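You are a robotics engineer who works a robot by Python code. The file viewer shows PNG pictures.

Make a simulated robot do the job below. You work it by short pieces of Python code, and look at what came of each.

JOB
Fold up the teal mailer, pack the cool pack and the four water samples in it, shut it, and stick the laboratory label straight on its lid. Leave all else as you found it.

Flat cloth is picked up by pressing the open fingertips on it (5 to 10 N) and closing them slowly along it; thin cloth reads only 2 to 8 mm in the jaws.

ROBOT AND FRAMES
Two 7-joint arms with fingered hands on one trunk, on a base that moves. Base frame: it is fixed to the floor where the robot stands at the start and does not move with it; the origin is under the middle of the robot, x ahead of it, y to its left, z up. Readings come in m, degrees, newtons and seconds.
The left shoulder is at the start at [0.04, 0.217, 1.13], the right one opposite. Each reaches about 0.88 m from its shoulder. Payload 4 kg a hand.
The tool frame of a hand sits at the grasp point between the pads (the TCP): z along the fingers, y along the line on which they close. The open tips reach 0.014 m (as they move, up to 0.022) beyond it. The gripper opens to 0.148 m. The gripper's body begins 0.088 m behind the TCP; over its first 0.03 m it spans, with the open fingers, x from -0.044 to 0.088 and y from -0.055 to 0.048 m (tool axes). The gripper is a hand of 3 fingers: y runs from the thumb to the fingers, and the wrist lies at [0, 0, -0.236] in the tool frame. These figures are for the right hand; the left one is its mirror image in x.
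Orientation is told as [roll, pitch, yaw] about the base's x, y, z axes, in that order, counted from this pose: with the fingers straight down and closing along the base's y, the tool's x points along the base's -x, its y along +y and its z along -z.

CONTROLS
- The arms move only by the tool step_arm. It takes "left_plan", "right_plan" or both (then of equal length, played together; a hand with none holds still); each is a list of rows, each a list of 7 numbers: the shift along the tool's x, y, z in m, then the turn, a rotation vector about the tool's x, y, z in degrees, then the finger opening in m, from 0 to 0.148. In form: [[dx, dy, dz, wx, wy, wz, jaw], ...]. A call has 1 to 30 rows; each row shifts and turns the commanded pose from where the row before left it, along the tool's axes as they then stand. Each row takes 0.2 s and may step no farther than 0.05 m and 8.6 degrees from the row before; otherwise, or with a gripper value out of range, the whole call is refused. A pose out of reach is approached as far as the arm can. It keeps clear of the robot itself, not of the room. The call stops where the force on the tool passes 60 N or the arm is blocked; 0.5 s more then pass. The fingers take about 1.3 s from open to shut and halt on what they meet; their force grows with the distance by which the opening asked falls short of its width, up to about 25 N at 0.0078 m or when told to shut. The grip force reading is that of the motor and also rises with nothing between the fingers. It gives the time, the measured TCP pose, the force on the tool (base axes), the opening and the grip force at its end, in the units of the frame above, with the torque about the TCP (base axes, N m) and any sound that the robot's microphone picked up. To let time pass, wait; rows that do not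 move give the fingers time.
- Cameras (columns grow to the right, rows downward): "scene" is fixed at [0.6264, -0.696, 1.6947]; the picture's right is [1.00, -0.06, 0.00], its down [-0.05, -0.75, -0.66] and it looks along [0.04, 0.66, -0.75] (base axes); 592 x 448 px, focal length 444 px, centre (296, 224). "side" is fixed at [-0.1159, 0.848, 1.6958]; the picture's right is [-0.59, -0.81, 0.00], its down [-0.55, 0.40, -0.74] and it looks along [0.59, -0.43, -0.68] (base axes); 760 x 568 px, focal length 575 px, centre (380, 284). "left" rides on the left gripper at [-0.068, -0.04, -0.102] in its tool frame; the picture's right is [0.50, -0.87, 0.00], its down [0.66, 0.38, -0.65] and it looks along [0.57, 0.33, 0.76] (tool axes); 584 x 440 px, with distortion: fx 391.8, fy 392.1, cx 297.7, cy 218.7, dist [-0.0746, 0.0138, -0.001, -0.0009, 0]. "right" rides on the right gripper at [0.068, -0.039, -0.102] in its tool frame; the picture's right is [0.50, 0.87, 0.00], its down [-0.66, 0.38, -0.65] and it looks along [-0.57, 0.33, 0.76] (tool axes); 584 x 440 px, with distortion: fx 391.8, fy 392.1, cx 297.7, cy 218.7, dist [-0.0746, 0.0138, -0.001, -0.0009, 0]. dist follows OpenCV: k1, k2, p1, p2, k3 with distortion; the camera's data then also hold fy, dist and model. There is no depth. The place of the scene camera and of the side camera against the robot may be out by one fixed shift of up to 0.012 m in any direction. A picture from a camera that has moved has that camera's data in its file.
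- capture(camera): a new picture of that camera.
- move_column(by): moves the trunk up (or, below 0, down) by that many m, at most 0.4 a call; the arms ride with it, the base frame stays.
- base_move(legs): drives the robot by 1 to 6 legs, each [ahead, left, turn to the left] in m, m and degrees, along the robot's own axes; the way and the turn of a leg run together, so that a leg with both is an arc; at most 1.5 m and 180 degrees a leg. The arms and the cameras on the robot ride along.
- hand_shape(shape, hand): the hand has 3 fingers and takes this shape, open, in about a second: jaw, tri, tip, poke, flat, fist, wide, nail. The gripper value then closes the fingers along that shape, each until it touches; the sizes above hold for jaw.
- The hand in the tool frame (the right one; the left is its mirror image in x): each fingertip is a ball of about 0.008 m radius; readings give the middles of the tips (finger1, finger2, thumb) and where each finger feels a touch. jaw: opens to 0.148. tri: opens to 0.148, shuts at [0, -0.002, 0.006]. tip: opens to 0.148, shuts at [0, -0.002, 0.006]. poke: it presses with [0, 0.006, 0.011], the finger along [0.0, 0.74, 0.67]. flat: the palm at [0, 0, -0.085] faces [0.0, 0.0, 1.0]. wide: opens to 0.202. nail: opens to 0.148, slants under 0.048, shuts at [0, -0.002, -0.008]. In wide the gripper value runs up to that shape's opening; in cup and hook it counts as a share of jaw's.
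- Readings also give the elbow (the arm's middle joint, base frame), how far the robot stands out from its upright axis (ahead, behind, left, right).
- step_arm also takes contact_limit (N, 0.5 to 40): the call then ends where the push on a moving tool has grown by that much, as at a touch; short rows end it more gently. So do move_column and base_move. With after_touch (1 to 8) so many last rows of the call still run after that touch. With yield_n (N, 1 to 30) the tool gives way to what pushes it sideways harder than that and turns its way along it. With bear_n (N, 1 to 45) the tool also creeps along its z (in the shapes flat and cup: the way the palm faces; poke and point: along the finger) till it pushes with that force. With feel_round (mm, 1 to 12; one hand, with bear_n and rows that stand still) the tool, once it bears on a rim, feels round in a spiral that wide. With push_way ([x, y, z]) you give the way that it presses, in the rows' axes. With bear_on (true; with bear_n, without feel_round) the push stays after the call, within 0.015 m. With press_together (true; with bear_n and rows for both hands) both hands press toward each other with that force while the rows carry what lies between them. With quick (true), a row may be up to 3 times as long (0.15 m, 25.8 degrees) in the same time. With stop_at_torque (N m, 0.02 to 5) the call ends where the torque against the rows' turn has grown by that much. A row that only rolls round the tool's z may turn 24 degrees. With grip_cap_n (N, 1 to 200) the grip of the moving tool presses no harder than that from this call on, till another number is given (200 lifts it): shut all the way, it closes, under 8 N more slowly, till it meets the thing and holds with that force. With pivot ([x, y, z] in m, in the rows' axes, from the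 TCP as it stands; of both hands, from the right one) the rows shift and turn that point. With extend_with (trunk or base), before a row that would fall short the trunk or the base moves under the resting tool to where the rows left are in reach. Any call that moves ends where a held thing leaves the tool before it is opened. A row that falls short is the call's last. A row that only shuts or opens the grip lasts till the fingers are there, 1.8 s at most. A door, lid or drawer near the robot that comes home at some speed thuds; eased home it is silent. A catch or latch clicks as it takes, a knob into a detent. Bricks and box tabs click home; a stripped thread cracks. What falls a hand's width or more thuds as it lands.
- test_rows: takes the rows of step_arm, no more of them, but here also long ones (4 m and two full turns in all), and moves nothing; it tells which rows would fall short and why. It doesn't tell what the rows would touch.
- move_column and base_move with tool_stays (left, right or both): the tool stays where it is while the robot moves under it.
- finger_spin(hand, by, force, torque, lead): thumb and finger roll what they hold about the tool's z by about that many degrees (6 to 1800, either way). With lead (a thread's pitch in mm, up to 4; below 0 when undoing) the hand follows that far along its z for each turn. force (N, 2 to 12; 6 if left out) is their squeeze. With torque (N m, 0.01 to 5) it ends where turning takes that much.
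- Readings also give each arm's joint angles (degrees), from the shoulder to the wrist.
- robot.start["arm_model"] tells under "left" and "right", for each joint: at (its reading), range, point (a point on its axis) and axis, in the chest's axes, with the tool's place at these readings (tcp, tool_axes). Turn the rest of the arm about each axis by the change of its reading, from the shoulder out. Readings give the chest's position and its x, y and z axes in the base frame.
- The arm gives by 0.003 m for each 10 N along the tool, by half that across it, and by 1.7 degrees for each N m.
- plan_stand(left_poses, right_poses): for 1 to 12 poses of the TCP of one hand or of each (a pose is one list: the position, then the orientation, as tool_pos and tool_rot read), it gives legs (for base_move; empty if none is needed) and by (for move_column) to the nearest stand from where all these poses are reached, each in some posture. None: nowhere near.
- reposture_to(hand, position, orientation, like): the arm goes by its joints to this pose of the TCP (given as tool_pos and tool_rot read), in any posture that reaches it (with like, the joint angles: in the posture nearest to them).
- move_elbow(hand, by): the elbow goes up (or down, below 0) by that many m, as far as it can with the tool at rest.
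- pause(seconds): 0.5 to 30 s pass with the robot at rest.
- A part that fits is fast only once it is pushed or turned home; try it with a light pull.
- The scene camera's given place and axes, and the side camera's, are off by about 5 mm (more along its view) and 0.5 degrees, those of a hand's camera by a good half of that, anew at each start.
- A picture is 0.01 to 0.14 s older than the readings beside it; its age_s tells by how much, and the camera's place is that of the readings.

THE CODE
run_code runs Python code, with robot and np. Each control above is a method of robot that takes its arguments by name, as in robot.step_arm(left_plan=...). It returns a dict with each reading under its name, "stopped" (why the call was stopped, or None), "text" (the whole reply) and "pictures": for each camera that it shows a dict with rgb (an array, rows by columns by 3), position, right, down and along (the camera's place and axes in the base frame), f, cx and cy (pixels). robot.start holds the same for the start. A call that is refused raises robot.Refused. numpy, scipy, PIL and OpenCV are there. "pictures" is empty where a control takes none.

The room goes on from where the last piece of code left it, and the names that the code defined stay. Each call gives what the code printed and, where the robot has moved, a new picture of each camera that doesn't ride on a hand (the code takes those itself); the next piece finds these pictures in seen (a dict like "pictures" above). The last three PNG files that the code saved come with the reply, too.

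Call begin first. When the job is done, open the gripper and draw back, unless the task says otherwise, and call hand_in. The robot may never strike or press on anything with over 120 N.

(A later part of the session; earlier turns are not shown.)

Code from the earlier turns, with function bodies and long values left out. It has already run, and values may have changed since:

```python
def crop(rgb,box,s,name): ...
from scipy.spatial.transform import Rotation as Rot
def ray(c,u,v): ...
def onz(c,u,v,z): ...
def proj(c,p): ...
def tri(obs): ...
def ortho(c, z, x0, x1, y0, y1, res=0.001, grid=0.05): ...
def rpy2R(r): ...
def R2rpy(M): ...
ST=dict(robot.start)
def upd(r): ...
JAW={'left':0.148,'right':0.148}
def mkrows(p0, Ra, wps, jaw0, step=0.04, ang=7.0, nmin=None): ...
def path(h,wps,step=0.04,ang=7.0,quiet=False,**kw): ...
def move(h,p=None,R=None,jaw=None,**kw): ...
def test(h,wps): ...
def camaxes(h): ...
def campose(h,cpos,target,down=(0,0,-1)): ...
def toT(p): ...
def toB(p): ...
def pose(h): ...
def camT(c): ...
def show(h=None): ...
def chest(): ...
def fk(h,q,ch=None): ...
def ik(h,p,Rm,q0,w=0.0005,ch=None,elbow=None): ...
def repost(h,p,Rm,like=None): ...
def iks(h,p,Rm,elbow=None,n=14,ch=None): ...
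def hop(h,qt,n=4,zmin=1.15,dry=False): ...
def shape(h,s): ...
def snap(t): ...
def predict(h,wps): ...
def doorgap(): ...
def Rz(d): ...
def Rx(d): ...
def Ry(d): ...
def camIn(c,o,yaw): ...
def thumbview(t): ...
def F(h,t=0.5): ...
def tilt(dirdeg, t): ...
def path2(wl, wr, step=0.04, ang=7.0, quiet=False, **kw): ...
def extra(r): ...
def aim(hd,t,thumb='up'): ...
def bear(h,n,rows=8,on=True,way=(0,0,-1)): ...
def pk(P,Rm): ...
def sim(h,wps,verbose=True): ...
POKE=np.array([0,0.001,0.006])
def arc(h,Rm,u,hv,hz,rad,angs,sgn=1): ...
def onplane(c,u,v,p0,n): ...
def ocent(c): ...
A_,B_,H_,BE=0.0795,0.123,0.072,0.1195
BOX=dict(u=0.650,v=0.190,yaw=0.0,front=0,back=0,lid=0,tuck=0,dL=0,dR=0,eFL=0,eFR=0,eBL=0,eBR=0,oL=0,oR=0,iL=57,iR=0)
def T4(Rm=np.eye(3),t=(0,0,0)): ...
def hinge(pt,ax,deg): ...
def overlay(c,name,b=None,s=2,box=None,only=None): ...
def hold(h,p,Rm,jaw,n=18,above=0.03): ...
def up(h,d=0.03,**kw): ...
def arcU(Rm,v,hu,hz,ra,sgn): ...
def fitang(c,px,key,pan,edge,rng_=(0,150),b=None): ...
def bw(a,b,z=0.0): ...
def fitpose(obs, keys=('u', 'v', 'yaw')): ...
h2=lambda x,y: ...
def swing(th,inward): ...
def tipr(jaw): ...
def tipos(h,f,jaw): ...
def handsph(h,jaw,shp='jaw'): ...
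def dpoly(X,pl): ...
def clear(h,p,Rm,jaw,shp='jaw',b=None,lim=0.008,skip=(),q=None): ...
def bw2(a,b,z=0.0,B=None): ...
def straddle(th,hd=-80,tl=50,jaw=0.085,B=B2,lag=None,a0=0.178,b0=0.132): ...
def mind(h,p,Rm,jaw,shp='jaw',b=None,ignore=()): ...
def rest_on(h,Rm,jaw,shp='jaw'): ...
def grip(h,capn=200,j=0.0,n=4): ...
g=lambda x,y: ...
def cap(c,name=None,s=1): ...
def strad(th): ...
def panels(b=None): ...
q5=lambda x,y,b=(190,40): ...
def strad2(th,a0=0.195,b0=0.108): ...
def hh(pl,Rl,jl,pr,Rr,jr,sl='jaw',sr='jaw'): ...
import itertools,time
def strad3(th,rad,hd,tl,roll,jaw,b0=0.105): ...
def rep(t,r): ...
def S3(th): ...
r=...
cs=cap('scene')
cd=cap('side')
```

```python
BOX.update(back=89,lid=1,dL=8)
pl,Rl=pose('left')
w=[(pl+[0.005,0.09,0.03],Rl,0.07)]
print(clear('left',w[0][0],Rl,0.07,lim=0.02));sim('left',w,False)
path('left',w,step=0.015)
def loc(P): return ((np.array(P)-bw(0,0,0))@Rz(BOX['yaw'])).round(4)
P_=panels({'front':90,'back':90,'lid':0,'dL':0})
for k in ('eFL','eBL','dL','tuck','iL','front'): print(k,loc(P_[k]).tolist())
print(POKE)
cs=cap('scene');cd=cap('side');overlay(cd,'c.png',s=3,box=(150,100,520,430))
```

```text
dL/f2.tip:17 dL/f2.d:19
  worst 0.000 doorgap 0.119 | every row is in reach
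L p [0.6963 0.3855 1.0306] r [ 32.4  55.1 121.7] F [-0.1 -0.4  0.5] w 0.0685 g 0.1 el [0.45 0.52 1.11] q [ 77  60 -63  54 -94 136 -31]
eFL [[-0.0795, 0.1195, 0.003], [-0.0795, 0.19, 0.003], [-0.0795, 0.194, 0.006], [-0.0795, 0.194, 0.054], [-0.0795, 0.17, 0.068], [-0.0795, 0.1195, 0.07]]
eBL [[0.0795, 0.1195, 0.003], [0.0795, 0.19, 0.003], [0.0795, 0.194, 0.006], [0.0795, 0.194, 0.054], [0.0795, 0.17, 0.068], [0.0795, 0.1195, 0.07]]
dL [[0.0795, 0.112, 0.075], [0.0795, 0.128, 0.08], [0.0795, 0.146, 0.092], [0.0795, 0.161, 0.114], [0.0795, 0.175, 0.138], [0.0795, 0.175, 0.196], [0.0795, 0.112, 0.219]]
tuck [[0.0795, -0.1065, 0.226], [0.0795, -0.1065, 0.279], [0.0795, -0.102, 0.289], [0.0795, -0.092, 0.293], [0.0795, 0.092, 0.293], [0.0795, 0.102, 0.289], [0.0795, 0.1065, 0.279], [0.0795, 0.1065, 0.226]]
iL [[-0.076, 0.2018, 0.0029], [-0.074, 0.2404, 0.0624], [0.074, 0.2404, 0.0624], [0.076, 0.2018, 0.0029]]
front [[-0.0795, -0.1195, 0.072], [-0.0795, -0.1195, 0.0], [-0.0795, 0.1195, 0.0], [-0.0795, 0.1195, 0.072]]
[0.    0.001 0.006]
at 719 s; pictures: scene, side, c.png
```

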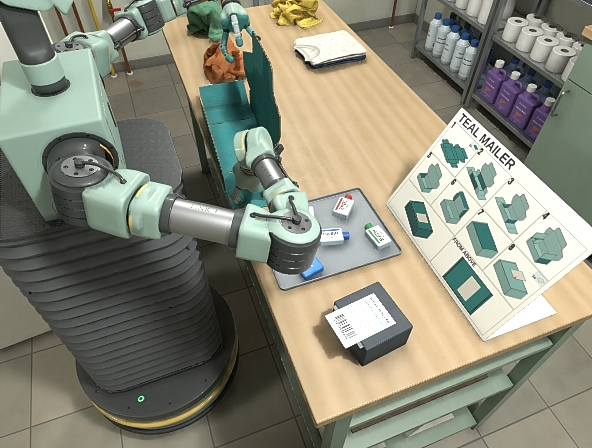

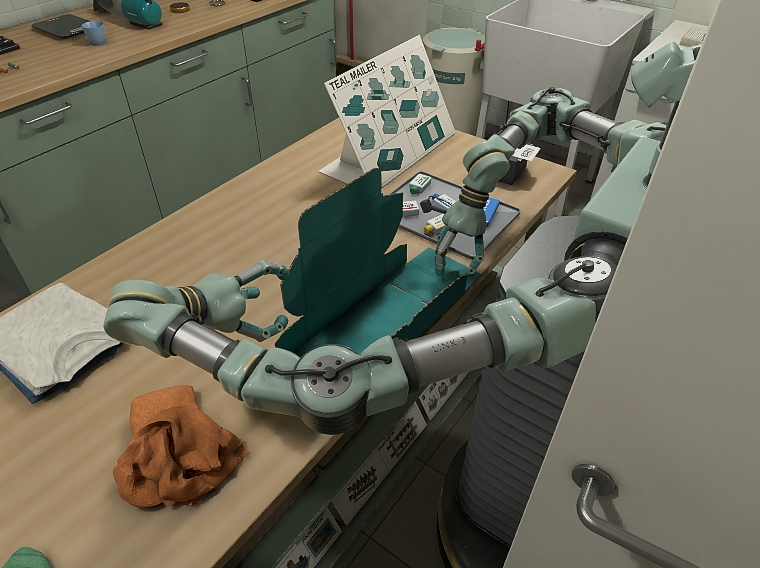

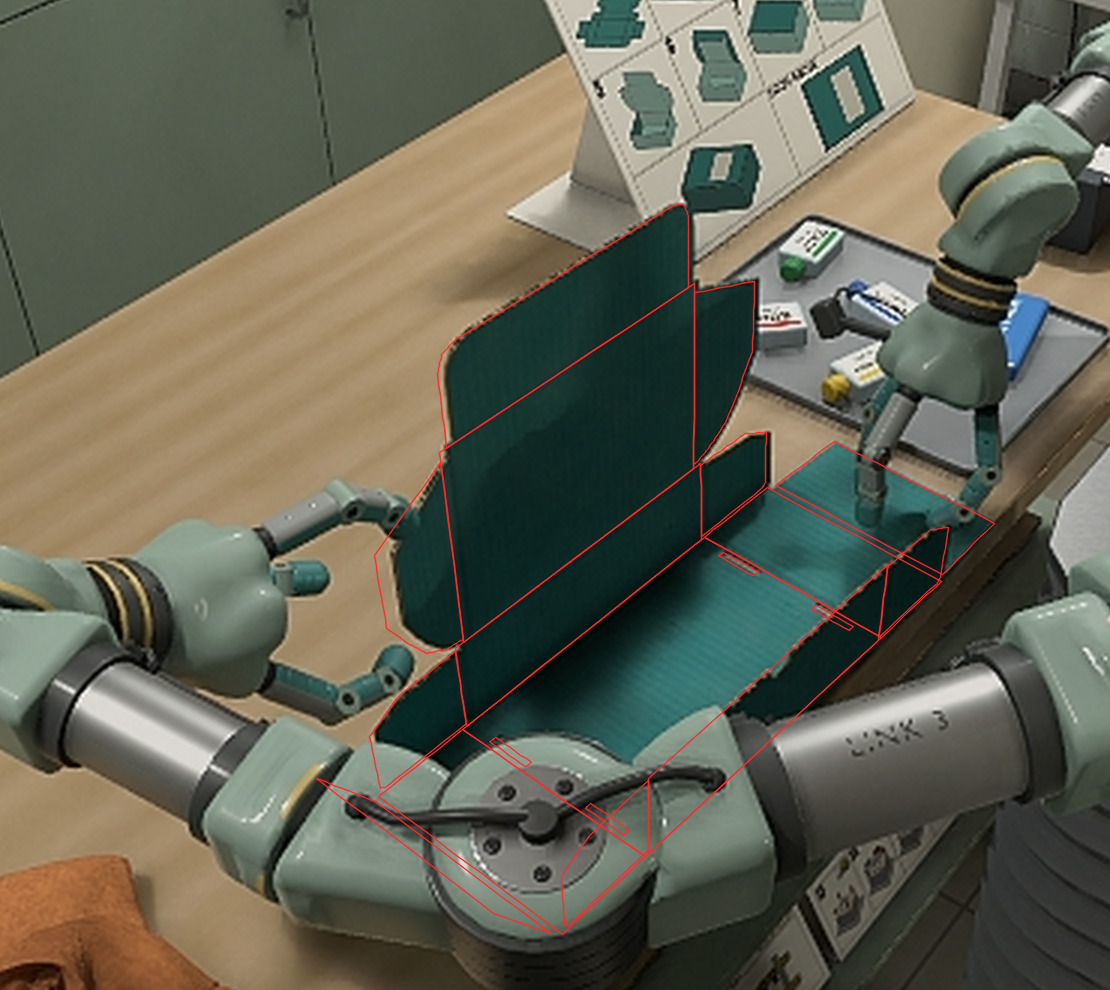

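```python
BOX.update(dL=20)
def earball(sa,sb,e,r=0.05,z=0.05,off=0.0095):
    e=np.radians(e);return bw(sa*A_-sa*r*np.sin(e)+sa*off*np.cos(e),sb*0.1195+sb*r*np.cos(e)+sb*off*np.sin(e),z)
def earkey(sa,sb): return 'e'+('F' if sa<0 else 'B')+('L' if sb>0 else 'R')
def earsearch(h,sa,sb,hds,tls,rolls,es=(-10,20,50,80,105,131),r=0.05,z=0.048,top=8):
    k=earkey(sa,sb);nm,X0,rad=handsph(h,0,'poke');nm=np.array(nm);res=[]
    PS=[{n:p for n,p in panels({k:max(e,0)}).items() if not n.startswith('slot')} for e in es]
    ors=[(hd,tl,ro) for hd in hds for tl in tls for ro in rolls]
    Rs=np.array([aim(hd+BOX['yaw'],tl)@Rz(ro) for hd,tl,ro in ors]);best=np.full(len(ors),9.);who=['']*len(ors)
    for e,P_ in zip(es,PS):
        X=earball(sa,sb,e,r,z)+np.einsum('oij,nj->oni',Rs,X0-POKE)
        for n,pl in P_.items():
            d=dpoly(X.reshape(-1,3),pl).reshape(len(ors),-1)-rad-0.0015
            if n==k: d[:,nm=='th.tip']=9;m=nm=='th.d';d[:,m]+=0.012
            dm=d.min(1);ii=d.argmin(1)
            for o in np.where(dm<best)[0]: best[o]=dm[o];who[o]='%s/%s@%d'%(n,nm[ii[o]],e)
    for o in np.argsort(-best)[:top]: print(ors[o],'%.0f'%(best[o]*1000),who[o])
t0=time.time()
print('BL');earsearch('left',1,1,(-130,-115,-100,-85),(30,40,50,60),range(-180,180,20),top=14)
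print('FL');earsearch('left',-1,1,(-130,-100,-70,-40),(0,15,30,45),range(-180,180,20),top=14)
print(time.time()-t0)
```

```text
BL
(-85, 50, -20) -6 iL/f1.m@50
(-85, 50, 0) -7 dL/palm@131
(-85, 50, 100) -7 iL/f2.m@50
(-85, 60, -20) -8 iL/f1.m@50
(-130, 60, -60) -8 dL/th.p@105
(-130, 60, -40) -8 eBL/f1.d@131
(-85, 60, 100) -9 iL/f2.m@50
(-85, 50, 140) -9 eBL/th.m@-10
(-85, 50, 120) -9 eBL/th.m@-10
(-85, 60, 120) -9 eBL/th.m@-10
(-85, 40, 120) -9 eBL/th.m@-10
(-85, 60, 140) -9 iL/th.p@-10
(-130, 60, 120) -9 back/f2.d@131
(-85, 40, -120) -9 dL/palm@131
FL
(-100, 30, 140) 8 eFL/f2.d@-10
(-100, 30, 160) 7 eFL/f2.d@-10
(-130, 15, 100) 7 eFL/f2.d@-10
(-100, 15, 140) 7 eFL/f2.d@-10
(-100, 30, 120) 7 eFL/th.m@131
(-70, 45, 160) 7 eFL/f1.d@131
(-130, 15, 120) 7 eFL/f2.d@-10
(-70, 30, 160) 6 eFL/th.m@131
(-100, 15, 160) 6 eFL/f1.d@80
(-130, 15, 140) 5 eFL/th.m@-10
(-70, 30, -180) 5 eFL/f1.d@80
(-70, 15, 160) 5 eFL/th.m@131
(-70, 15, -180) 5 eFL/f1.d@80
(-100, 45, 120) 4 eFL/f2.d@-10
2.198324680328369
at 719 s; pictures: none, as the robot has not moved
```

```python
def eardp(h,sa,sb,hds,tls,rolls,es=(-12,10,35,60,85,108,131),r=0.055,z=0.048,maxrot=22,b=None,capd=0.012):
    k=earkey(sa,sb);nm,X0,rad=handsph(h,0,'poke');nm=np.array(nm)
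    ors=[(hd,tl,ro) for hd in hds for tl in tls for ro in rolls]
    Rs=np.array([aim(hd+BOX['yaw'],tl)@Rz(ro) for hd,tl,ro in ors]);C=[];W=[]
    for e in es:
        P_={n:p for n,p in panels({**(b or {}),k:max(e,0)}).items() if not n.startswith('slot')}
        X=earball(sa,sb,e,r,z)+np.einsum('oij,nj->oni',Rs,X0-POKE);best=np.full(len(ors),9.);who=np.array(['']*len(ors),dtype=object)
        for n,pl in P_.items():
            d=dpoly(X.reshape(-1,3),pl).reshape(len(ors),-1)-rad-0.0015
            if n==k: d[:,nm=='th.tip']=9;d[:,nm=='th.d']+=0.012
            dm=d.min(1);ii=d.argmin(1)
            for o in np.where(dm<best)[0]: best[o]=dm[o];who[o]='%s/%s'%(n,nm[ii[o]])
        C.append(best);W.append(who)
    q=Rot.from_matrix(Rs).as_quat();ang=2*np.degrees(np.arccos(np.clip(np.abs(q@q.T),0,1)))
    cost=lambda c:(np.maximum(capd-c,0)*1000)**2
    V=cost(C[0]);BP=[]
    for c in C[1:]:
        M=V[:,None]+np.where(ang<=maxrot,0.05*ang**2,1e9);BP.append(M.argmin(0));V=M.min(0)+cost(c)
    o=V.argmin();seq=[o]
    for bp in BP[::-1]: seq.append(bp[seq[-1]])
    seq=seq[::-1];print('cost %.0f'%V[o])
    for e,o,c,w in zip(es,seq,C,W): print('  ',e,ors[o],'%.0f'%(c[o]*1000),w[o])
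    return [(e,ors[o]) for e,o in zip(es,seq)]
for z in (0.042,0.052):
    sq=eardp('left',1,1,range(-130,-59,10),(30,40,50,60),range(-180,180,15),z=z)
```

```text
cost 89
   -12 (-120, 40, -180) 10 eBL/f1.d
   10 (-100, 30, -165) 11 eBL/f1.d
   35 (-80, 30, -150) 7 dL/f2.m
   60 (-60, 40, -120) 11 eBL/f2.d
   85 (-70, 40, -120) 10 iL/cam
   108 (-60, 30, -105) 10 eBL/f2.d
   131 (-60, 30, -105) 11 eBL/th.m
cost 43
   -12 (-70, 30, -120) 11 eBL/f1.d
   10 (-70, 30, -120) 10 dL/f2.m
   35 (-60, 30, -90) 10 dL/f2.d
   60 (-70, 30, -105) 15 eBL/th.d
   85 (-70, 30, -105) 13 dL/palm
   108 (-60, 30, -105) 14 eBL/th.d
   131 (-60, 30, -105) 11 dL/palm
at 719 s; pictures: none, as the robot has not moved
```

```python
earsearch('left',1,1,(-75,-70,-65,-60,-55),(20,25,30,35),range(-130,-80,5),es=(-14,0,15,35,60,85,108,131),r=0.055,z=0.052,top=5)
def earpath(sa,sb,ori,es,r=0.055,z=0.052):
    Rm=aim(ori[0]+BOX['yaw'],ori[1])@Rz(ori[2]);return [(pk(earball(sa,sb,e,r,z),Rm),Rm) for e in es]
wb=earpath(1,1,(-65,30,-110),(-14,35,85,131));print(R2rpy(wb[0][1]),R2rpy(pose('left')[1]))
sim('left',[(wb[0][0]+[0,0.05,0.08],wb[0][1])]+wb)
earsearch('left',-1,1,(-120,-110,-100,-90),(20,25,30,35,40),range(110,180,10),es=(-14,0,15,35,60,85,108,131),r=0.055,z=0.048,top=5)
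wf=earpath(-1,1,(-105,30,140),(-14,35,85,131));print(R2rpy(wf[0][1]))
sim('left',[(wb[0][0]+[0,0.05,0.08],wb[0][1]),(wf[0][0]+[0.08,0,0.08],aim(-90,30)@Rz(-170)),(wf[0][0]+[0,0,0.08],wf[0][1])]+wf)
```

```text
(-65, 25, -110) -3 dL/f2.d@35
(-65, 30, -110) -3 dL/f2.m@15
(-60, 35, -110) -4 dL/f2.p@15
(-60, 30, -110) -4 dL/f2.m@35
(-65, 35, -110) -4 dL/f2.m@15
[ 11.1702  28.0243 133.1965] [ 32.4  55.1 121.7]
   q [  75   64  -58   76 -111  111   17] el [0.42 0.53 1.11] err 0.000
   q [  62   62  -54   84 -109   96   28] el [0.42 0.53 1.07] err 0.000
   q [  56   69  -52   95 -106   92   33] el [0.38 0.55 1.08] err 0.000
   q [  52   72  -51  107 -105   87   43] el [0.36 0.56 1.08] err 0.000
   q [  54   68  -51  111 -110   87   52] el [0.38 0.55 1.07] err 0.000
  worst 0.000 doorgap 0.084 | every row is in reach
(-90, 30, 150) 9 eFL/f2.d@-14
(-90, 25, 150) 9 eFL/f2.d@-14
(-90, 30, 140) 9 eFL/f2.d@-14
(-90, 20, 150) 8 eFL/f2.d@-14
(-90, 35, 150) 8 iL/th.p@35
[  23.8587  -18.7472 -163.5941]
   q [  75   64  -58   76 -111  111   17] el [0.42 0.53 1.11] err 0.000
   q [  66   77  -53   99 -102  113   68] el [0.35 0.57 1.12] err 0.000
   q [  64   83  -54  108 -100  120   99] el [0.31 0.58 1.13] err 0.000
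   q [ 55  84 -59 108 -97 103 100] el [0.3  0.58 1.12] err 0.000
   q [  60   76  -60  100 -102  109   98] el [0.35 0.56 1.1 ] err 0.000
   q [  62   69  -60   99 -105  110  103] el [0.38 0.55 1.09] err 0.000
   q [  60   67  -59  107 -105  106  113] el [0.39 0.54 1.08] err 0.000
  worst 0.000 doorgap 0.060 | every row is in reach
at 719 s; pictures: scene, side
```

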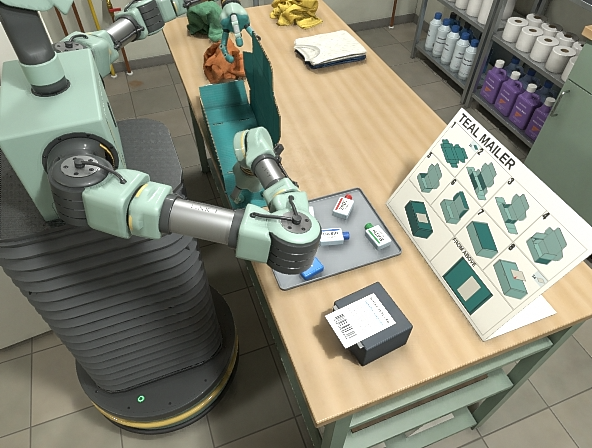

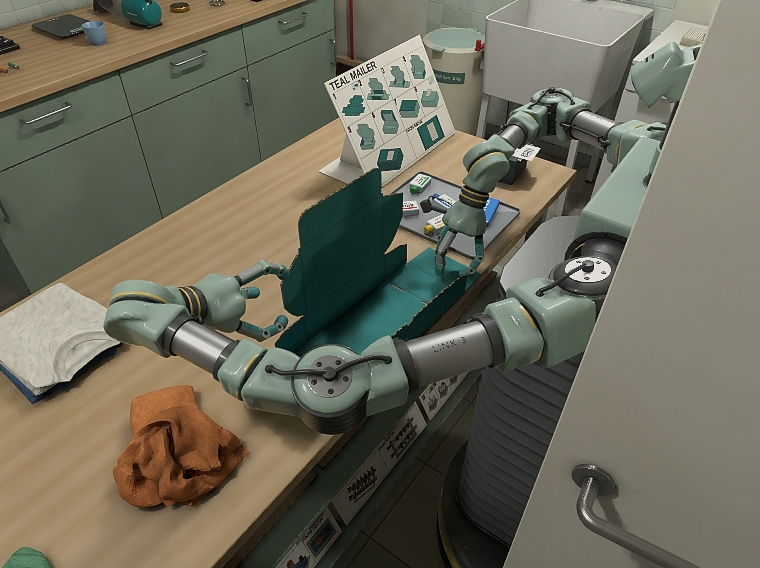

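```python
up('right',0.09)
pl,Rl=pose('left');move('left',pl+[-0.01,0.02,0.0],None,quiet=True)
r=upd(robot.base_move(legs=[[0,-0.08,0]],tool_stays='both'));print(r['stopped'],extra(r));show();print(chest()[0],doorgap())
r=upd(robot.move_column(by=0.04,tool_stays='both'));print(r['stopped'],extra(r));show();print(chest()[0],doorgap())
sim('left',[(wb[0][0]+[0,0.05,0.08],wb[0][1])]+wb)
sim('left',[(wb[0][0]+[0,0.05,0.08],wb[0][1]),(wf[0][0]+[0.08,0,0.08],aim(-90,30)@Rz(-170)),(wf[0][0]+[0,0,0.08],wf[0][1])]+wf)
Rh=aim(90+BOX['yaw'],25);dz,nm=rest_on('right',Rh,0.05);ph=bw(-0.005,-0.075,dz)
print(clear('right',ph,Rh,0.05,skip=('base',),lim=0.03));sim('right',[(ph+[0,0,0.09],Rh),(ph,Rh)])
```

```text
None cut short: leg 1
L p [0.6856 0.4064 1.0284] r [ 32.6  55.1 121.9] F [0.5 0.5 0.4] w 0.0685 g 0.0 el [0.46 0.47 1.14] q [  87   58  -83   35 -106  158  -62]
R p [ 0.5803 -0.0299  0.9373] r [-24.7   0.2 175.2] F [ 0.3  0.1 -0.1] w 0.05 g 0.1 el [ 0.58 -0.41  1.14] q [  88   29  -86  127 -119   82  -10]
[ 0.2068 -0.039   1.1459] 0.148
None 
L p [0.687  0.405  1.0286] r [ 32.5  55.  121.7] F [ 0.4 -0.4  1. ] w 0.0685 g 0.1 el [0.46 0.47 1.16] q [  82   58  -81   34 -103  154  -62]
R p [ 0.5796 -0.0297  0.938 ] r [-24.9   0.  175.2] F [-0.   0.3 -0.3] w 0.05 g 0.2 el [ 0.57 -0.41  1.15] q [  84   29  -89  127 -124   80   -9]
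[ 0.2094 -0.0397  1.185 ] 0.151
   q [  72   66  -61   69 -108  106    9] el [0.42 0.5  1.15] err 0.000
   q [  60   64  -58   77 -104   91   20] el [0.41 0.49 1.11] err 0.000
   q [  54   71  -56   88 -100   86   25] el [0.37 0.51 1.12] err 0.000
   q [  50   75  -56  101 -100   80   35] el [0.34 0.52 1.12] err 0.000
   q [  51   72  -56  106 -104   79   44] el [0.36 0.52 1.11] err 0.000
  worst 0.000 doorgap 0.092 | every row is in reach
   q [  72   66  -61   69 -108  106    9] el [0.42 0.5  1.15] err 0.000
   q [ 64  80 -59  94 -99 107  60] el [0.33 0.53 1.16] err 0.000
   q [ 63  87 -61 103 -99 114  90] el [0.29 0.54 1.18] err 0.000
   q [ 54  85 -66 101 -95  99  91] el [0.3  0.54 1.16] err 0.000
   q [  59   78  -67   93 -100  105   89] el [0.34 0.53 1.14] err 0.000
   q [  61   72  -66   93 -102  105   95] el [0.37 0.52 1.13] err 0.000
   q [  59   71  -65  102 -102  100  106] el [0.38 0.51 1.12] err 0.000
  worst 0.000 doorgap 0.064 | every row is in reach
lid/cam:-10 table/f1.tip:3 table/f2.tip:3 table/f1.d:5 table/f2.d:5 dR/cam:10 eFR/f2.m:12 front/f2.m:12 eFR/f2.p:16 front/f2.p:16 oR/f1.d:22 oR/f2.d:22 eBR/f1.m:22 back/f1.m:22 table/f1.m:23 table/f2.m:23 oR/f1.m:23 oR/f2.m:23 table/th.tip:24 eBR/f1.p:26 back/f1.p:26 front/f2.d:27 oR/f1.tip:27 oR/f2.tip:27 table/th.d:28
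   q [  85    4  -88  103 -123   81   -9] el [ 0.61 -0.25  1.16] err 0.000
   q [  76    4  -94  100 -130   74   -8] el [ 0.6  -0.25  1.1 ] err 0.000
  worst 0.000 doorgap 9.000 | every row is in reach
at 726 s; pictures: scene, side
```

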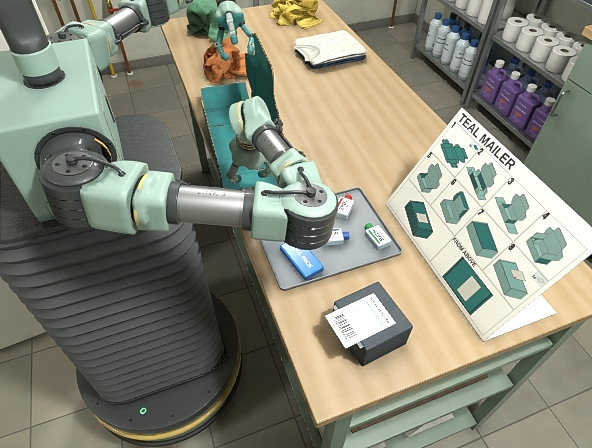

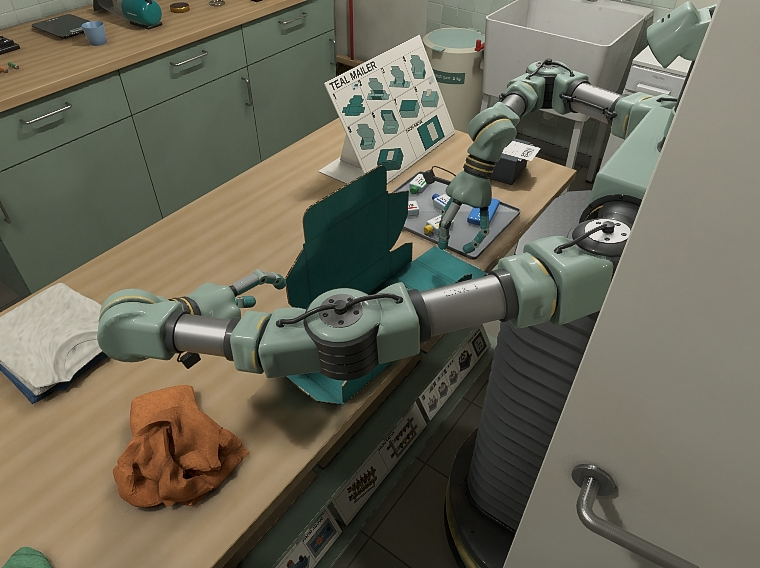

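```python
pre=wb[0][0]+[0,0.07,0.10]
path('left',[(pre,wb[0][1],0.06)],quiet=True)
shape('left','poke');show('left');print(doorgap(),JAW)
r=upd(robot.move_elbow(hand='left',by=0.13));print(extra(r));show('left');print(doorgap())
sim('left',wb)
sim('left',[(wf[0][0]+[0.08,0,0.08],aim(-90,30)@Rz(-170)),(wf[0][0]+[0,0,0.08],wf[0][1])]+wf)
for tl,ro,b0 in [(25,0,-0.15),(25,-30,-0.1),(25,-60,-0.1),(20,-60,-0.06),(10,-90,-0.06),(25,30,-0.1),(25,60,-0.1)]:
    Rh=aim(90+BOX['yaw'],tl)@Rz(ro);dz,nm=rest_on('right',Rh,0.04);ph=bw(-0.005,b0,dz)
    print(tl,ro,b0,nm,R2rpy(Rh).round(),mind('right',ph,Rh,0.04,ignore=(('base','*'),('oR','*'),('iR','*'))))
```

```text
L p [0.7311 0.4325 1.001 ] r [ 11.3  28.  133.3] F [ 0.1 -0.7  0. ] w 0.0 g 0.1 el [0.41 0.5  1.16] q [  76   66  -63   66 -109  111    4]
0.127 {'left': 0.0, 'right': 0.05}

L p [0.7312 0.4326 1.001 ] r [ 11.3  28.  133.3] F [ 0.3 -0.3  0.4] w 0.0 g 0.0 el [0.42 0.49 1.27] q [ 123   61 -145   66  -57   82    1]
0.13
   q [ 109   59 -141   77  -51   59   12] el [0.44 0.48 1.23] err 0.000
   q [ 116   66 -145   88  -58   56   18] el [0.4  0.5  1.24] err 0.000
   q [ 119   71 -145  100  -68   51   32] el [0.37 0.52 1.23] err 0.000
   q [ 118   67 -145  106  -70   45   42] el [0.4  0.51 1.24] err 0.000
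  worst 0.000 doorgap 0.107 | every row is in reach
   q [ 133   76 -145   94  -75   86   59] el [0.34 0.53 1.24] err 0.000
   q [ 140   85 -145  103  -90  105   91] el [0.3  0.54 1.21] err 0.000
   q [ 124   82 -145  101  -84   87   91] el [0.31 0.54 1.21] err 0.000
   q [ 117   73 -142   93  -75   83   88] el [0.36 0.52 1.22] err 0.000
   q [ 113   67 -139   93  -71   78   94] el [0.4  0.51 1.23] err 0.000
   q [ 113   66 -138  101  -72   72  104] el [0.4  0.5  1.23] err 0.000
  worst 0.000 doorgap 0.065 | every row is in reach
25 0 -0.15 f1.tip [-25.  -0. 175.] (np.float64(-0.00952582673651555), 'dR/cam')
25 -30 -0.1 f2.tip [ -22.   12. -157.] (np.float64(0.017032272520203527), 'back/f1.m')
25 -60 -0.1 f2.tip [ -13.   21. -127.] (np.float64(0.015179471694203044), 'front/th.m')
20 -60 -0.06 f2.tip [ -10.   17. -126.] (np.float64(0.014930313558071466), 'front/th.m')
10 -90 -0.06 f2.tip [  0.  10. -95.] (np.float64(0.006993181601280457), 'front/th.m')
25 30 -0.1 f1.tip [-22. -12. 148.] (np.float64(-0.02002871510751502), 'dR/cam')
25 60 -0.1 f1.tip [-13. -21. 118.] (np.float64(0.006845473799766194), 'dR/cam')
at 731 s; pictures: scene, side
```

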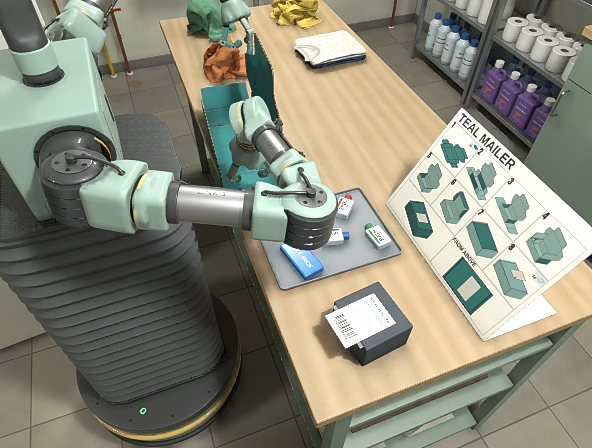

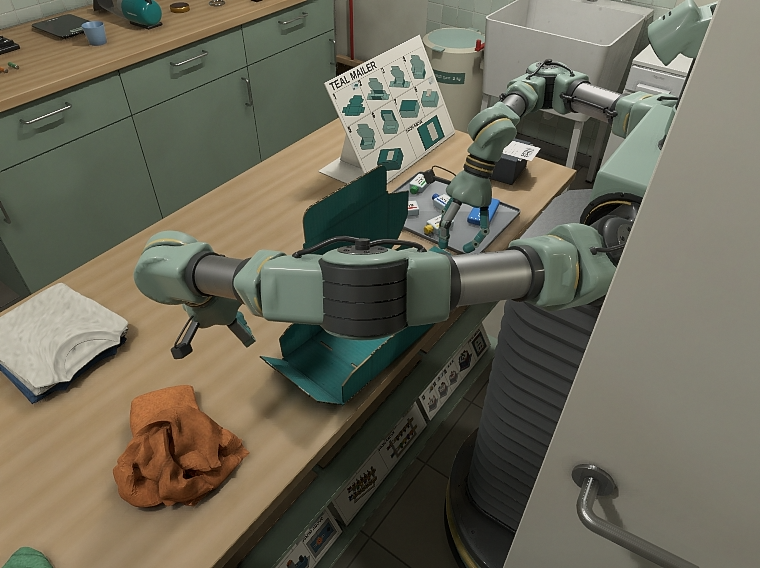

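```python
Rh=aim(90+BOX['yaw'],25);dz,nm=rest_on('right',Rh,0.05);ph=bw(-0.018,-0.228,dz)
hold('right',ph,Rh,0.05,n=34,above=0.02)
sq=eardp('left',1,1,range(-100,-49,10),(25,30,35,40),range(-170,-79,10),es=(-16,-5,5,15,25,35,47,60,85,108,131),z=0.05,r=0.057,maxrot=14)
def seqw(sa,sb,sq,r,z): 
    out=[]
    for e,o in sq:
        Rm=aim(o[0]+BOX['yaw'],o[1])@Rz(o[2]);out.append((pk(earball(sa,sb,e,r,z),Rm),Rm))
    return out
wb=seqw(1,1,sq,0.057,0.05)
a0=[(wb[0][0]+[0.02,0.04,0.06],wb[0][1]),(wb[0][0]+[0.01,0.015,0.02],wb[0][1]),wb[0]]
for w in a0: print(clear('left',w[0],w[1],0,'poke',lim=0.02))
sim('left',a0+wb,False)
path('left',a0,step=0.012)
cl=cap('left');overlay(cl,'a.png',s=2);cs=cap('scene');overlay(cs,'b.png',s=5,box=(180,10,320,150))
```

```text
STOPPED stopped in row 12 (right hand): the force on the tool changed by as much as was asked; the commanded pose now lies on the row's line, as far along as the tool got
R p [ 0.5799 -0.0293  0.8627] r [-24.4   0.  176. ] F [-2.4 -7.4 37.5] w 0.0497 g 0.0 el [ 0.57 -0.4   1.1 ] q [  75   28  -94  122 -132   75  -11]
   touch [[0.0259, 0.018, 0.0136], [-0.0249, 0.0183, 0.0146], None]
cost 120
   -16 (-100, 25, -170) 11 eBL/f1.d
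   -5 (-100, 25, -170) 13 eBL/th.m
   5 (-100, 25, -170) 11 eBL/th.m
   15 (-90, 25, -160) 12 eBL/th.d
   25 (-80, 25, -160) 12 dL/palm
   35 (-70, 30, -160) 11 iL/th.m
   47 (-60, 35, -160) 12 iL/th.p
   60 (-60, 40, -160) 3 dL/f2.m
   85 (-50, 40, -140) 10 dL/f2.m
   108 (-50, 35, -140) 16 eBL/th.d
   131 (-50, 35, -140) 11 eFL/cam


eBL/f1.d:11 eBL/th.d:14 eBL/th.tip:14 dL/f1.p:17 eBL/f1.tip:17
  worst 0.000 doorgap 0.079 | every row is in reach
L p [0.739  0.3643 0.8993] r [ 24.8   4.3 156.2] F [-0.3 -0.  -1.1] w 0.0 g 0.1 el [0.5  0.44 1.2 ] q [  97   50 -124   57  -71   91   32]
at 742 s; pictures: scene, side, a.png, b.png
```

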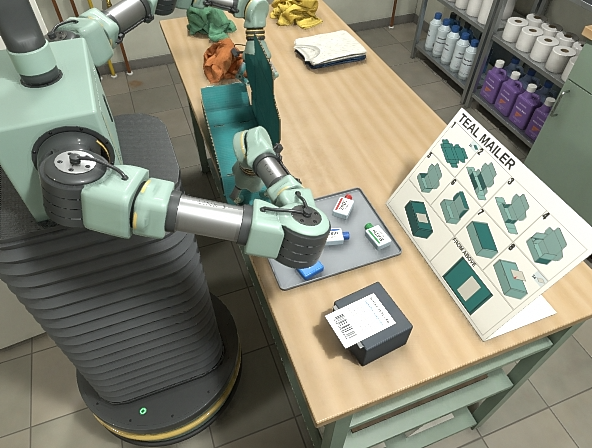

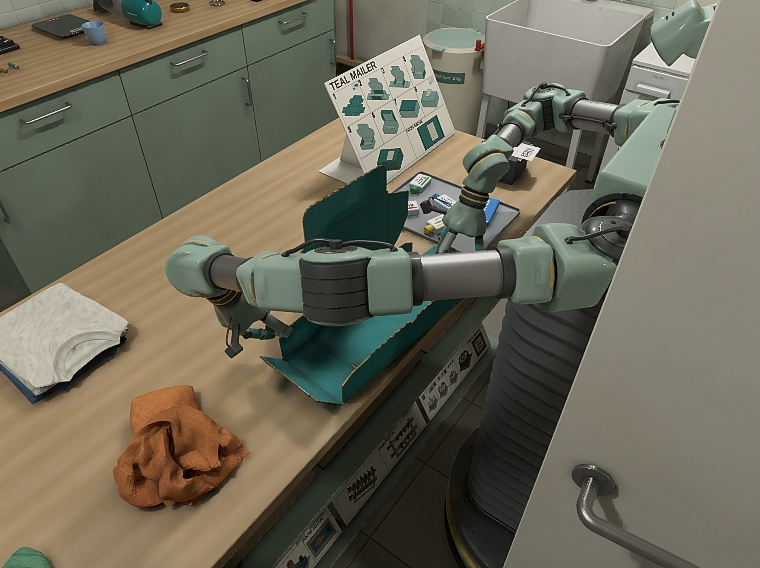

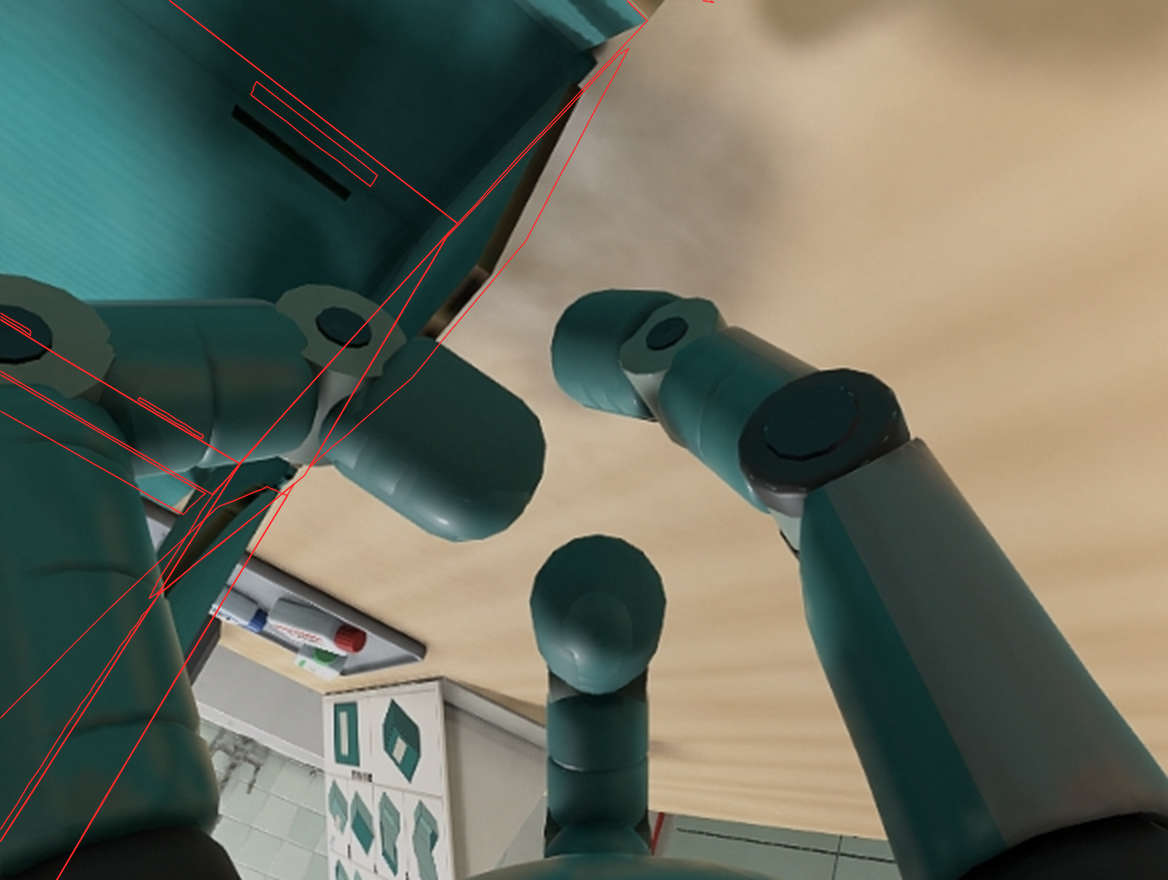

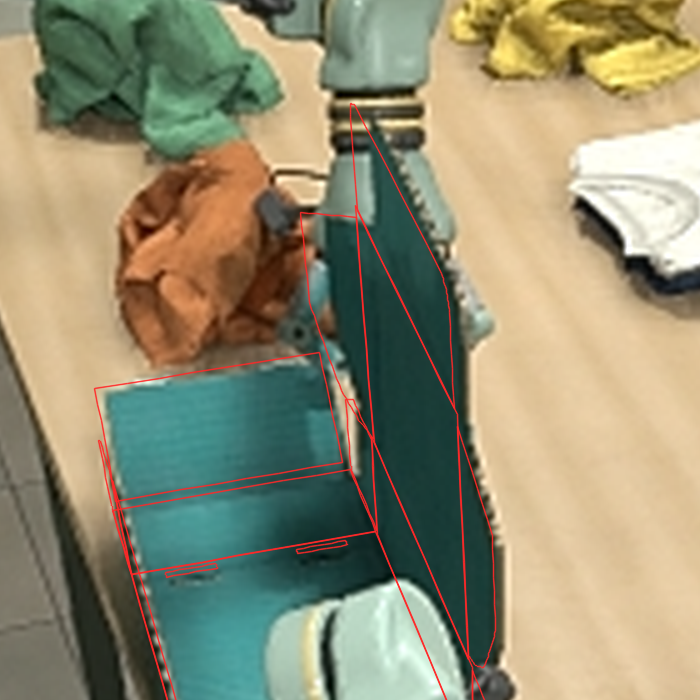

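```python
f1=fitpose([(cl,(235/2,110/2),(0.026,0.1165)),(cl,(349/2,195/2),(0.0585,0.1165)),(cl,(597/2,63/2),(0.0785,0.1965))],keys=('u','v'))
cr=cap('right');overlay(cr,'a.png',s=2)
crop(cs['rgb'],(190,70,290,150),9,'b.png');crop(cl['rgb'],(80,0,360,260),4,'c.png')
```

```text
{'u': np.float64(0.6145), 'v': np.float64(0.1868)} res [ 0.3  2.5  1.2  3.4 -1.1 -4.2]
at 742 s; pictures: a.png, b.png, c.png
```

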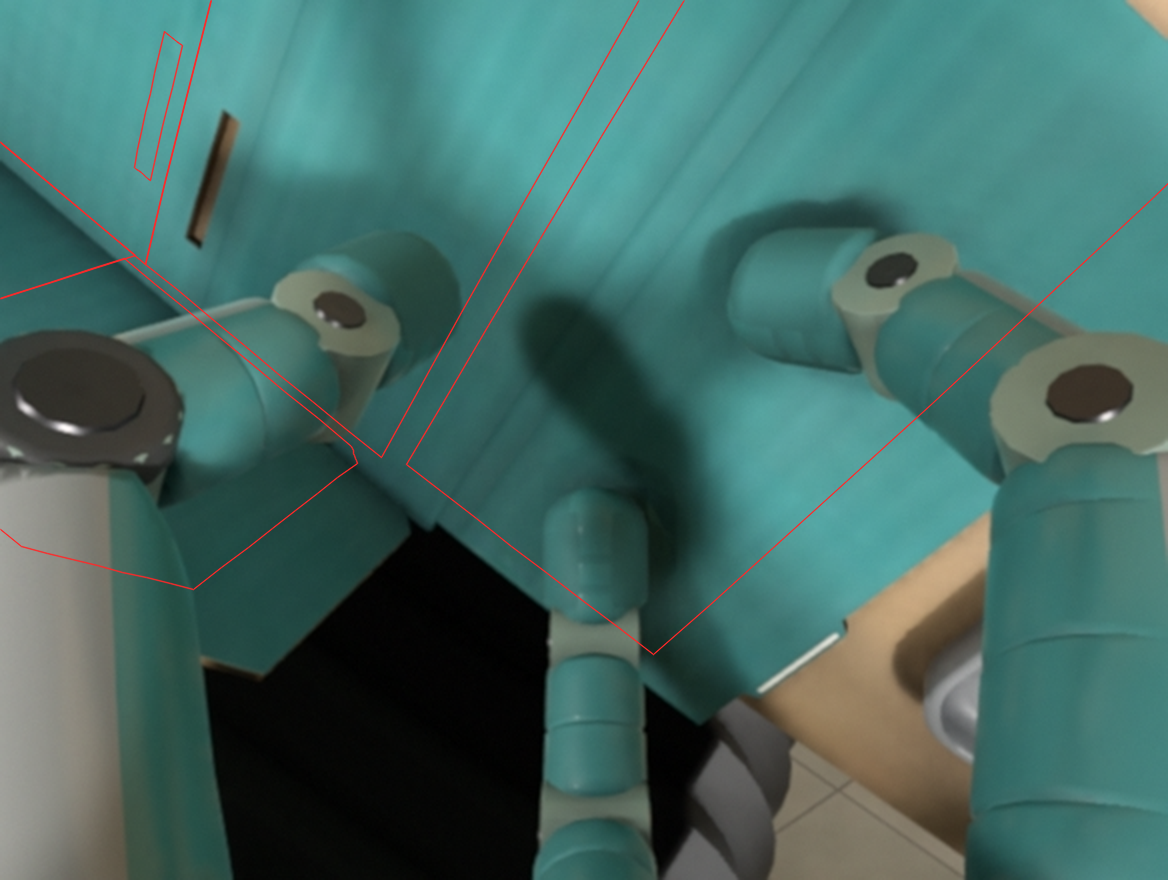

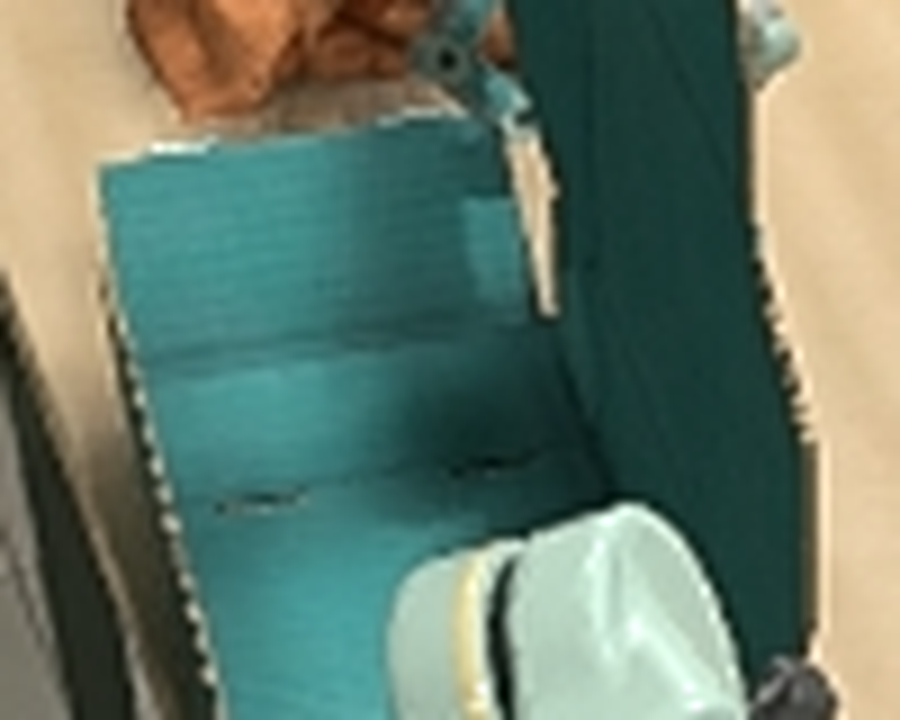

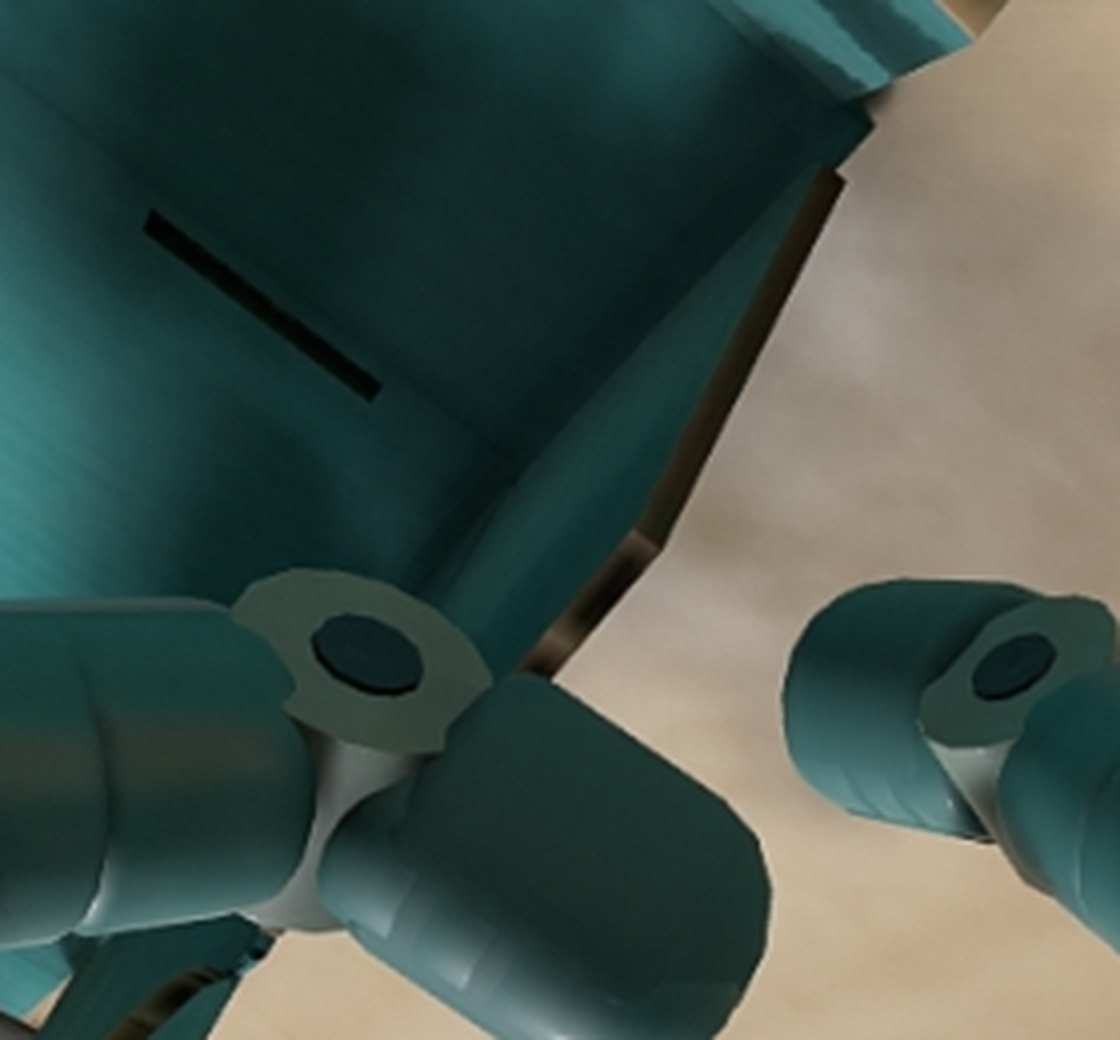

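```python
oL_=[(cl,(235/2,110/2),(0.026,0.1165)),(cl,(349/2,195/2),(0.0585,0.1165))]
oR_=[(cr,(231/2,116/2),(-0.026,-0.1165)),(cr,(194/2,242/2),(-0.0585,-0.1165)),(cr,(430/2,528/2),(-0.0785,-0.1965)),(cr,(700/2,722/2),(-0.074,-0.2735))]
oS_=[(cs,(190+217/9,70+507/9),(-0.0585,0.1165)),(cs,(190+305/9,70+497/9),(-0.026,0.1165)),(cs,(190+448/9,70+470/9),(0.026,0.1165)),(cs,(190+537/9,70+458/9),(0.0585,0.1165))]
fitpose(oR_);fitpose(oL_,('u','v'));fitpose(oS_);f=fitpose(oL_+oR_)
overlay(cs,'a.png',b=f,s=4,box=(160,0,370,240));cd=cap('side');overlay(cd,'b.png',b=f,s=3,box=(150,100,520,430));print(chest())
```

```text
{'u': np.float64(0.6105), 'v': np.float64(0.1803), 'yaw': np.float64(-5.1396)} res [ 1.2  1.6  1.1  1.2  1.  -3.2 -1.7 -1.7]
{'u': np.float64(0.6137), 'v': np.float64(0.1883)} res [-0.7 -0.6  0.7  0.8]
{'u': np.float64(0.6128), 'v': np.float64(0.188), 'yaw': np.float64(-6.1244)} res [-0.5  0.3 -0.1 -0.3  0.2  0.1  0.4 -0.2]
{'u': np.float64(0.6107), 'v': np.float64(0.1814), 'yaw': np.float64(-5.0501)} res [-6.9  6.2 -6.9  6.3 -0.6 -0.7 -0.5 -0.7 -0.3 -5.1 -2.8 -3.5]
(array([ 0.2053, -0.04  ,  1.1878]), array([[ 1.    ,  0.0009,  0.0015],
       [-0.0009,  1.    ,  0.0009],
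       [-0.0016, -0.0008,  1.    ]]))
at 742 s; pictures: a.png, b.png
```

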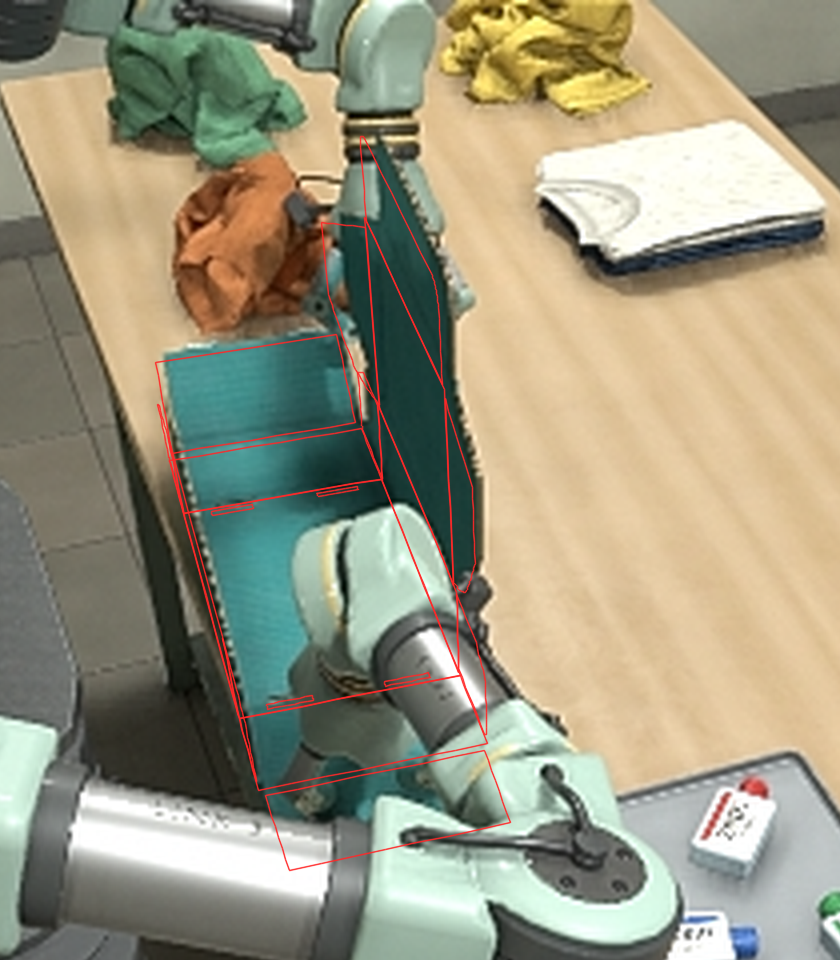

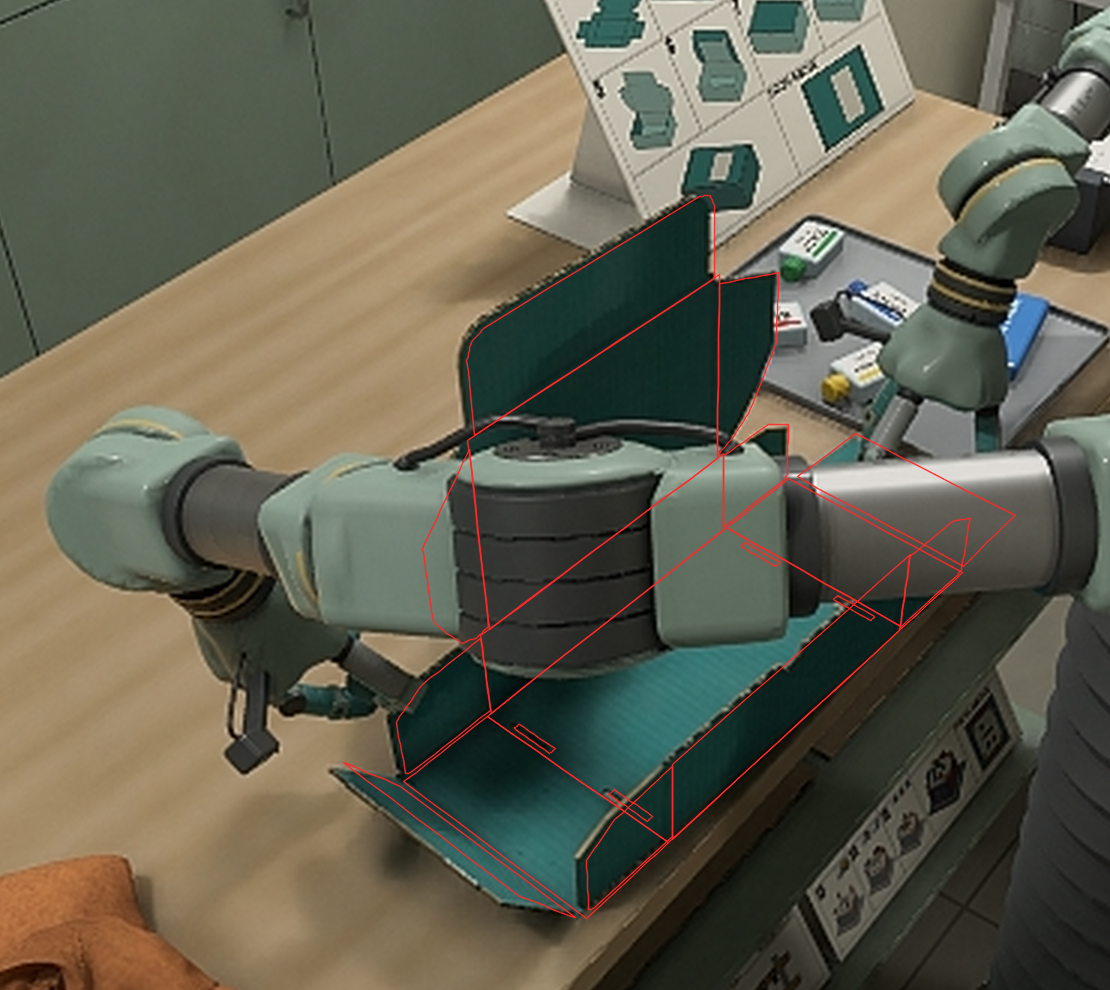

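```python
BOX.update(u=0.6132,v=0.188,yaw=-6.0,dL=17)
sq=eardp('left',1,1,(-100,-90,-80,-72,-65),(25,30),range(-170,-79,10),es=(-14,-5,5,15,25,35,47,60,72,85,108,131),z=0.05,r=0.057,maxrot=16)
wb=seqw(1,1,sq,0.057,0.05);sim('left',wb,False)
```

```text
cost 233
   -14 (-100, 30, -160) 13 eBL/f1.d
   -5 (-100, 30, -160) 15 eBL/th.m
   5 (-100, 30, -160) 12 eBL/th.d
   15 (-100, 30, -160) 13 eBL/th.d
   25 (-100, 30, -160) 12 dL/f2.d
   35 (-90, 30, -150) -0 dL/f2.m
   47 (-65, 30, -120) 4 dL/f2.m
   60 (-65, 30, -120) 15 eBL/th.d
   72 (-65, 30, -120) 15 eBL/th.d
   85 (-65, 30, -120) 15 eBL/th.d
   108 (-65, 30, -120) 15 eBL/th.d
   131 (-65, 30, -120) 13 eBL/th.m
  worst 0.000 doorgap 0.099 | every row is in reach
at 742 s; pictures: scene, side
```

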